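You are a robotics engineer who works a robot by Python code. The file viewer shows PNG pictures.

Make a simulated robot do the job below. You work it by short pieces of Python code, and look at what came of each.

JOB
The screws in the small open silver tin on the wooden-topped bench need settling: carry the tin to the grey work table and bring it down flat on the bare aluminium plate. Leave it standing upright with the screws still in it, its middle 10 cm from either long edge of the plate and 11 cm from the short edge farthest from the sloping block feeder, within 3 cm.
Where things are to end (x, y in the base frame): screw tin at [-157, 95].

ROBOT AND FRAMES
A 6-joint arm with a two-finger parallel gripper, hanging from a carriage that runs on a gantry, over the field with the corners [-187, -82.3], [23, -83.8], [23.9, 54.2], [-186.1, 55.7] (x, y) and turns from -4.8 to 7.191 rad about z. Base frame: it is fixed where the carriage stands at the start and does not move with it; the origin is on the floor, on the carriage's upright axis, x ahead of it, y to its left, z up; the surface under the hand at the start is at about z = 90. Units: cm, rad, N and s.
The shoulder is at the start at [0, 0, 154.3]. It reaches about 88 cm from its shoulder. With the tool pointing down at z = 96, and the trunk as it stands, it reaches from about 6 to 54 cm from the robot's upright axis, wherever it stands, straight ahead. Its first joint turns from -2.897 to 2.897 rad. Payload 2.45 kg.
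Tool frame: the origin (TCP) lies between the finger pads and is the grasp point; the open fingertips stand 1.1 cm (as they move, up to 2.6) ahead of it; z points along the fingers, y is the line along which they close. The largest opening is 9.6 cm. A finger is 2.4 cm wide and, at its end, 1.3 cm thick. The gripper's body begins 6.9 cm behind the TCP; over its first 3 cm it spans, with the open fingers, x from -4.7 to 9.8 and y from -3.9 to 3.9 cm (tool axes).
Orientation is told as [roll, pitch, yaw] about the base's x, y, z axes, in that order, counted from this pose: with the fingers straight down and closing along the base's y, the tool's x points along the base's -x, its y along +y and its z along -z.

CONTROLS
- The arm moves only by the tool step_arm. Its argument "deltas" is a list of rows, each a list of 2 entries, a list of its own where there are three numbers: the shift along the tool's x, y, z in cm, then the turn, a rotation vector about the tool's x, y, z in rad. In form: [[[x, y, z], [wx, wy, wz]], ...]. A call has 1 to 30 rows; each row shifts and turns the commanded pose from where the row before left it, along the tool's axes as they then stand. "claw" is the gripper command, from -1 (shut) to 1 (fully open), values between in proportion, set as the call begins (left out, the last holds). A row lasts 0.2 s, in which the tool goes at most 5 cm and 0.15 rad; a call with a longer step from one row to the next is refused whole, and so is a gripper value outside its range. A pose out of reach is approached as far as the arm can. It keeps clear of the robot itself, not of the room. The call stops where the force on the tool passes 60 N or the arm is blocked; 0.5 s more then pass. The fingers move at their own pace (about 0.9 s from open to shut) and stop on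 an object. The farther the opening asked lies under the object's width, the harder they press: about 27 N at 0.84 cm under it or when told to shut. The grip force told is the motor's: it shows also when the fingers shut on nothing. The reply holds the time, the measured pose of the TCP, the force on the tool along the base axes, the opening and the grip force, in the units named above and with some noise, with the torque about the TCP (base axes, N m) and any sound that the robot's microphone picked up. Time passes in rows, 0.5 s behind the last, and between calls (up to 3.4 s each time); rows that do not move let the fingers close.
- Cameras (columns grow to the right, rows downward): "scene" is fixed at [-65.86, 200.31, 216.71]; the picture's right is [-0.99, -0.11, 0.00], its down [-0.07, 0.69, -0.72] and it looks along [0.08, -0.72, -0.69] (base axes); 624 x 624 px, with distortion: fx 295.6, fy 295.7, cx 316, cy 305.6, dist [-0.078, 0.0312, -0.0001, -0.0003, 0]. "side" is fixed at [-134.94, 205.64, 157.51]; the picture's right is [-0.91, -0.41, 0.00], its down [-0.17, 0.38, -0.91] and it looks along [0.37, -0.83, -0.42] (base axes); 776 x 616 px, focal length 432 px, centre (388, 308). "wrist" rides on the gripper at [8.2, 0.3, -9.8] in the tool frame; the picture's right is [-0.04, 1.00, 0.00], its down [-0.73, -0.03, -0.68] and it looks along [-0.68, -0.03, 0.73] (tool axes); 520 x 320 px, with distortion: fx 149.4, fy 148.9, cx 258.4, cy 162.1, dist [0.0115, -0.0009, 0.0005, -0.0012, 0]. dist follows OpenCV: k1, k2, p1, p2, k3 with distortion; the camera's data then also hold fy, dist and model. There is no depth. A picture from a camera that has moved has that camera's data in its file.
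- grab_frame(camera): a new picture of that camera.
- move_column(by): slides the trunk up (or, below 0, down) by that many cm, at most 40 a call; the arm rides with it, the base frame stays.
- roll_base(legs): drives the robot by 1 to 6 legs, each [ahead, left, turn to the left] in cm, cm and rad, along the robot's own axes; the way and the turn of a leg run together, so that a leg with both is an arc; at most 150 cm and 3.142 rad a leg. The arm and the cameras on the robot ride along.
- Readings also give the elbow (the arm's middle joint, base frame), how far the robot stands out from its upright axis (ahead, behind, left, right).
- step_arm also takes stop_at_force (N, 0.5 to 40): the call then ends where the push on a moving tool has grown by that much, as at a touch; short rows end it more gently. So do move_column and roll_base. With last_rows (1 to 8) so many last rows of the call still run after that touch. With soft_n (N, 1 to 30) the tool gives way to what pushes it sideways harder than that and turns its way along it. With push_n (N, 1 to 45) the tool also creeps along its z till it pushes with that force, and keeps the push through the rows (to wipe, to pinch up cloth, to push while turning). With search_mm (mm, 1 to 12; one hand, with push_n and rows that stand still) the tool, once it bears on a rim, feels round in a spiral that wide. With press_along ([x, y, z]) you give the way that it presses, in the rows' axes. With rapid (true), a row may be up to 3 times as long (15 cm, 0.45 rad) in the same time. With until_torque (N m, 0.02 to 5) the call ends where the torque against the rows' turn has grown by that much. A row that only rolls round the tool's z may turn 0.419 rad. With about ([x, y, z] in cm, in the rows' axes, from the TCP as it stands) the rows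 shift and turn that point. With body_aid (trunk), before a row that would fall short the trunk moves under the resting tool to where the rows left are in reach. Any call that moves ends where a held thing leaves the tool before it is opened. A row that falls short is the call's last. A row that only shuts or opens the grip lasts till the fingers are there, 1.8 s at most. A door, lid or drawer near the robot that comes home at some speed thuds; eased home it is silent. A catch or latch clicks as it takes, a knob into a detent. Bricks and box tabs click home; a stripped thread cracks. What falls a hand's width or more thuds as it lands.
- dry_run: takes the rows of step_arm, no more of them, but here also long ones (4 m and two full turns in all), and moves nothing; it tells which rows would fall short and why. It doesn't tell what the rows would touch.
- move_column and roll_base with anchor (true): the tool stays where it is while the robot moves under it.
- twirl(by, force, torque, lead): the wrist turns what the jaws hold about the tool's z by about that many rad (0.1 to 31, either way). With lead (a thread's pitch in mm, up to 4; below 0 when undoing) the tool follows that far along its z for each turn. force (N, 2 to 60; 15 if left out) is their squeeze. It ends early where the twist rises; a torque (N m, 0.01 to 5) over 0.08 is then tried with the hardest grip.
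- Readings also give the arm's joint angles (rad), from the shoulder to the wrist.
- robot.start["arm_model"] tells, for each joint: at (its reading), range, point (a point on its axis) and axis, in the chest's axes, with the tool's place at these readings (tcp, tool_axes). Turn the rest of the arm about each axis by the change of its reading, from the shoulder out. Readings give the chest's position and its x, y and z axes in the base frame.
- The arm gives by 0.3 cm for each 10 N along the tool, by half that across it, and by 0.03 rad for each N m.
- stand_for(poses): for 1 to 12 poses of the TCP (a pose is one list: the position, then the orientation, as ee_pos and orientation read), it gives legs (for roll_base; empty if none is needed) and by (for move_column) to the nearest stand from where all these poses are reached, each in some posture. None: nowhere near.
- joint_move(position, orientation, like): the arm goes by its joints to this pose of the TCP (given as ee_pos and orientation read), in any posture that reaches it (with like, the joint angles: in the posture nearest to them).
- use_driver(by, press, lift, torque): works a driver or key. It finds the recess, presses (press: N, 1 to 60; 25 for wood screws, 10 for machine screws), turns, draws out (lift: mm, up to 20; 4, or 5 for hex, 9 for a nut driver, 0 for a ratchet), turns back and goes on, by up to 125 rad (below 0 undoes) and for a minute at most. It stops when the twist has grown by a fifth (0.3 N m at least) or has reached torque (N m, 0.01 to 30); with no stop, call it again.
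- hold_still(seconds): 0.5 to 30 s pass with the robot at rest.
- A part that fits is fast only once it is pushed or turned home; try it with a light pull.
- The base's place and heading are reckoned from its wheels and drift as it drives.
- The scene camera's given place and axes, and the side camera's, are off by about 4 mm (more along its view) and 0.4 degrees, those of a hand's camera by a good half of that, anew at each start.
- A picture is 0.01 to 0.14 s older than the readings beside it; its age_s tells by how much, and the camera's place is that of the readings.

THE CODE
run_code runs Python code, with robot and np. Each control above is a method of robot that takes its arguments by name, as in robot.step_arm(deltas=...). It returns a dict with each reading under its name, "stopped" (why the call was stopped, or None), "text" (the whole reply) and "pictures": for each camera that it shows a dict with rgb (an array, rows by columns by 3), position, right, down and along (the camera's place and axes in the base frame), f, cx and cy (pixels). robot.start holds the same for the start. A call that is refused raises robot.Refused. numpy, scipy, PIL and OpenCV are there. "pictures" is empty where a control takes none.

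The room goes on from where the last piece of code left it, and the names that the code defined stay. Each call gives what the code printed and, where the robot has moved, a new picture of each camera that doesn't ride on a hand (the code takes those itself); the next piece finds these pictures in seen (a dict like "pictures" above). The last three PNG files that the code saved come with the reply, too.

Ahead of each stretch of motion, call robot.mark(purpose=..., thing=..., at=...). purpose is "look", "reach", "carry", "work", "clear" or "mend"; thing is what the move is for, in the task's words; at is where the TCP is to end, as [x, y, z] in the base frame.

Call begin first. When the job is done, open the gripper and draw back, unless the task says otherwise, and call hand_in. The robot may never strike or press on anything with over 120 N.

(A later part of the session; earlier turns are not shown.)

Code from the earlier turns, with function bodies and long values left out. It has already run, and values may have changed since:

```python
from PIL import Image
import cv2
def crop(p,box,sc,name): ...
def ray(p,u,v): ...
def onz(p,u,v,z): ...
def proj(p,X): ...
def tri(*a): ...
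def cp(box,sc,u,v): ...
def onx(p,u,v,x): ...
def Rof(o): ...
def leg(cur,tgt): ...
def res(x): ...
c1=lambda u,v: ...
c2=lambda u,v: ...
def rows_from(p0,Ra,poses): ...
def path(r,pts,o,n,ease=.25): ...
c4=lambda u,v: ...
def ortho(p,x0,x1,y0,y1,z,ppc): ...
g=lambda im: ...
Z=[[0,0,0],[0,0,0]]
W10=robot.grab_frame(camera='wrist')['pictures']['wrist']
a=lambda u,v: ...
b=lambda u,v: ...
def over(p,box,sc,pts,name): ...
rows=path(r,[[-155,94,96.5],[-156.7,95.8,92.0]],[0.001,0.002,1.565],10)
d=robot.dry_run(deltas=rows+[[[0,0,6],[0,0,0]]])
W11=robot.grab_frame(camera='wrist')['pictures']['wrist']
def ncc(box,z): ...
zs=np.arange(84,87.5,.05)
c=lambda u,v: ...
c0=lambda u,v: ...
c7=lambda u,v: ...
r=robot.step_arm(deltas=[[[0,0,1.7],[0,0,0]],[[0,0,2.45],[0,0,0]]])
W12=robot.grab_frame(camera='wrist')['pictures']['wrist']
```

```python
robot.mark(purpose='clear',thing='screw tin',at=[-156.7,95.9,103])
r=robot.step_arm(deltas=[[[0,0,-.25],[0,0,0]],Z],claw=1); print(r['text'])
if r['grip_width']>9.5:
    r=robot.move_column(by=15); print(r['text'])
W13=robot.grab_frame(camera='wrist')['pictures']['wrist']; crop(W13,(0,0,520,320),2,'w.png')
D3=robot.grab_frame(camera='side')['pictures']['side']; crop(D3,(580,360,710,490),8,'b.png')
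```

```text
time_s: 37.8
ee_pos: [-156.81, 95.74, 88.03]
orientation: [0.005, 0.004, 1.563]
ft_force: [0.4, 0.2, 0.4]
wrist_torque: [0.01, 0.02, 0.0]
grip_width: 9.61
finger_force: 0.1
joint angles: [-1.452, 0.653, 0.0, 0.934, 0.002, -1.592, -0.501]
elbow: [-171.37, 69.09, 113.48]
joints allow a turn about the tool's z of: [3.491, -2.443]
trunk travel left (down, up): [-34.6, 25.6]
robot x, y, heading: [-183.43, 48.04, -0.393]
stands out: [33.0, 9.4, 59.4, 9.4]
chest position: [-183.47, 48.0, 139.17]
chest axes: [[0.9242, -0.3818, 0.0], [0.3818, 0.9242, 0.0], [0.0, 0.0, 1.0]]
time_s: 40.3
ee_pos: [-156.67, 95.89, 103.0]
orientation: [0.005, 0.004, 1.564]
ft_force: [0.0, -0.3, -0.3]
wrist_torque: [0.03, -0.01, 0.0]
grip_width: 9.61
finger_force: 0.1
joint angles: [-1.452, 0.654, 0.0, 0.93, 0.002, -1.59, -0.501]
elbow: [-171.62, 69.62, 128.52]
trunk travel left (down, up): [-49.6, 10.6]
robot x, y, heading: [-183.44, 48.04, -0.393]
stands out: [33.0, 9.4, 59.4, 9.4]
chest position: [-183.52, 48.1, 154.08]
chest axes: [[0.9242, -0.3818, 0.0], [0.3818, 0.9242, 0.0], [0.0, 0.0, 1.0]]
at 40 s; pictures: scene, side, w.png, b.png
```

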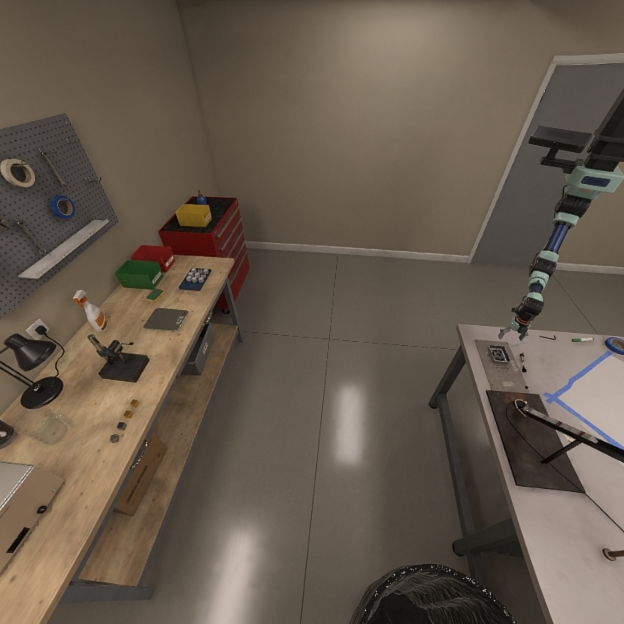

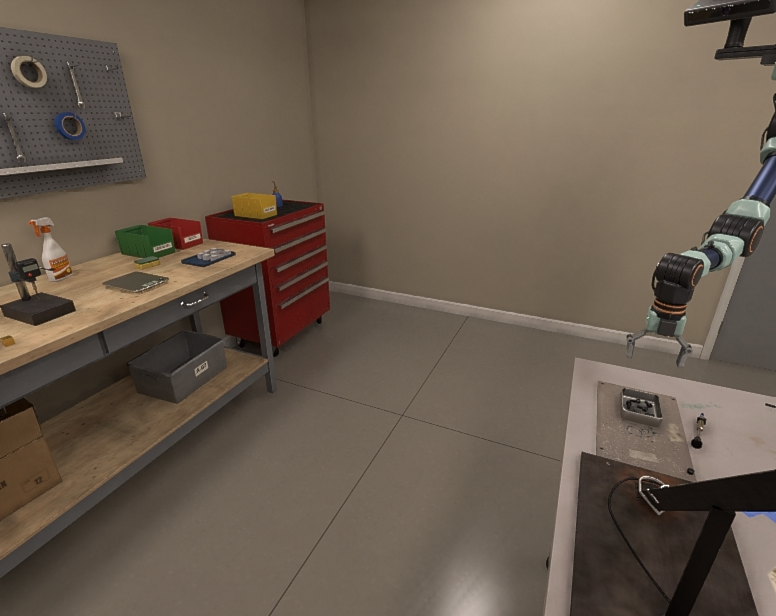

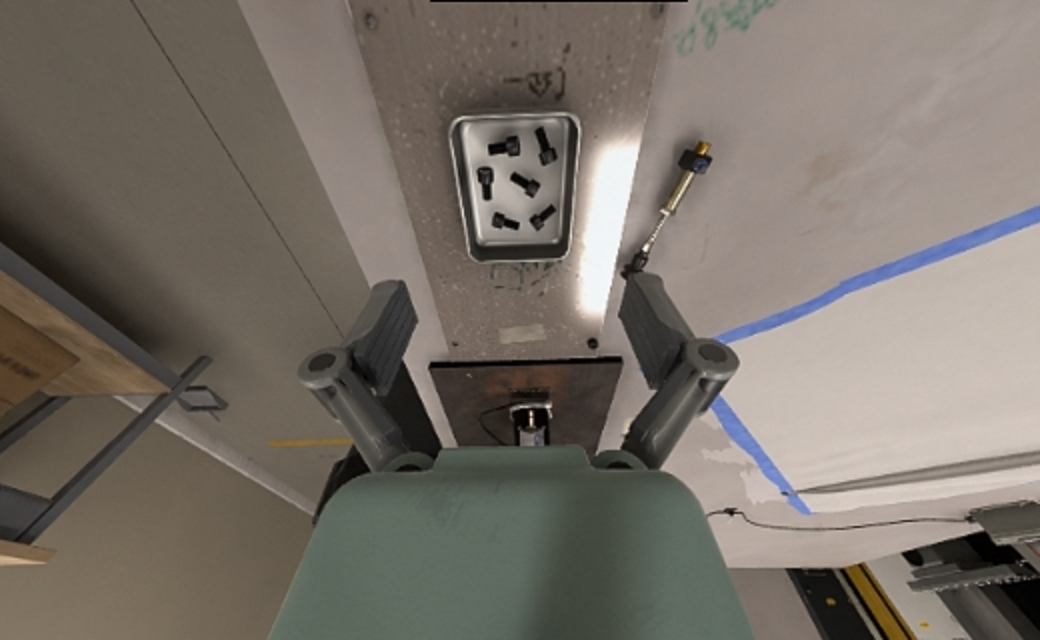

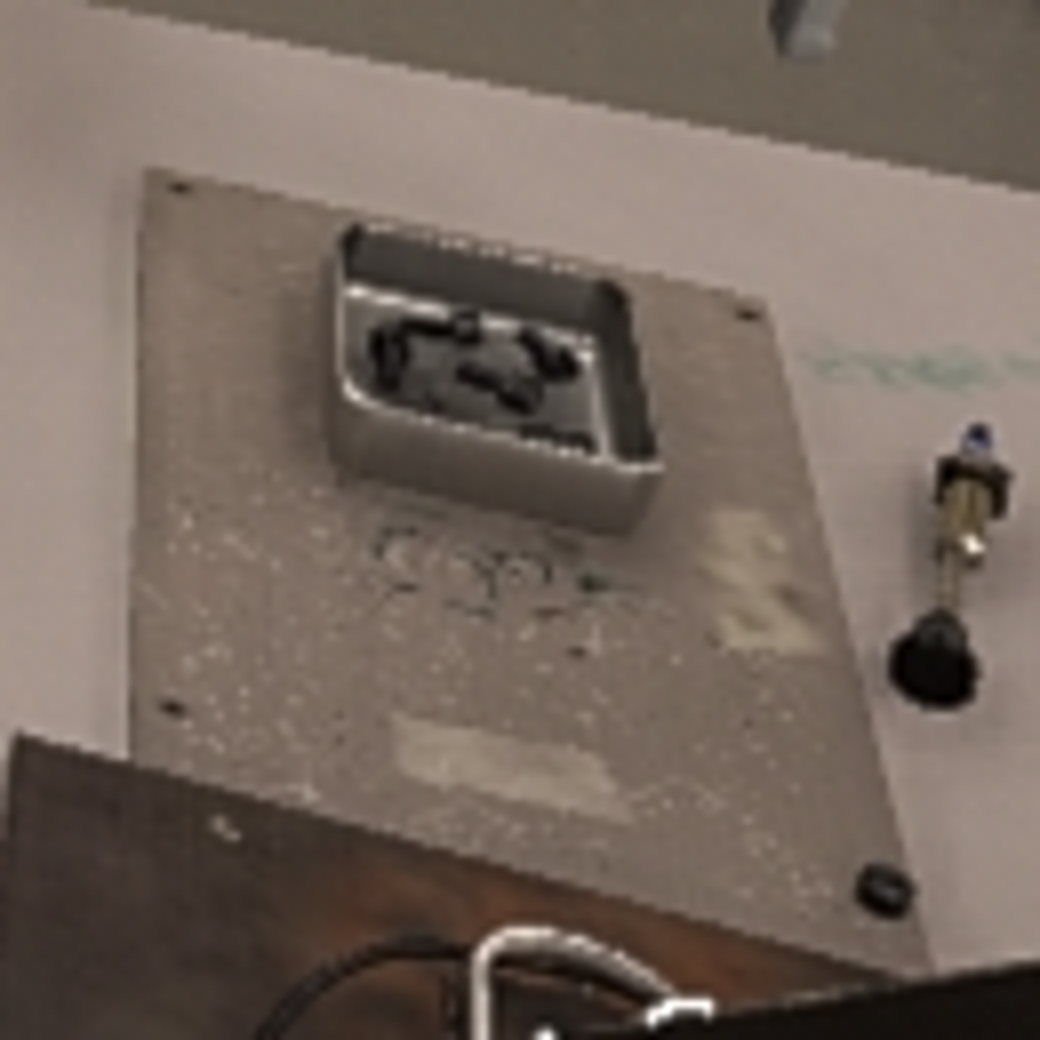

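```python
c=lambda u,v:(W13,u/2-.5,v/2-.5)
T=[onz(*c(*q),89.2) for q in [(457,185),(576,185),(515,115),(518,261)]]
cx,cy=(T[0][0]+T[1][0])/2,(T[2][1]+T[3][1])/2
print(cx,cy,onz(*c(400,180),86.3)[0]-cx,cx-onz(*c(634,175),86.3)[0],cy-(onz(*c(657,10),86.3)[1]-1.45))
b=lambda u,v:(D3,*cp((580,360),8,u,v))
print((onz(*b(490,250),89.2)[1]+onz(*b(500,441),89.2)[1])/2-onz(*b(450,232),86.3)[1])
```

```text
-156.7123646280205 96.18594731934469 9.63277623391653 9.635265354867357 11.207926868363302
11.103749731680978
at 40 s; pictures: none, as the robot has not moved
```

Request:
hand_in()

```text
Handed in.
```

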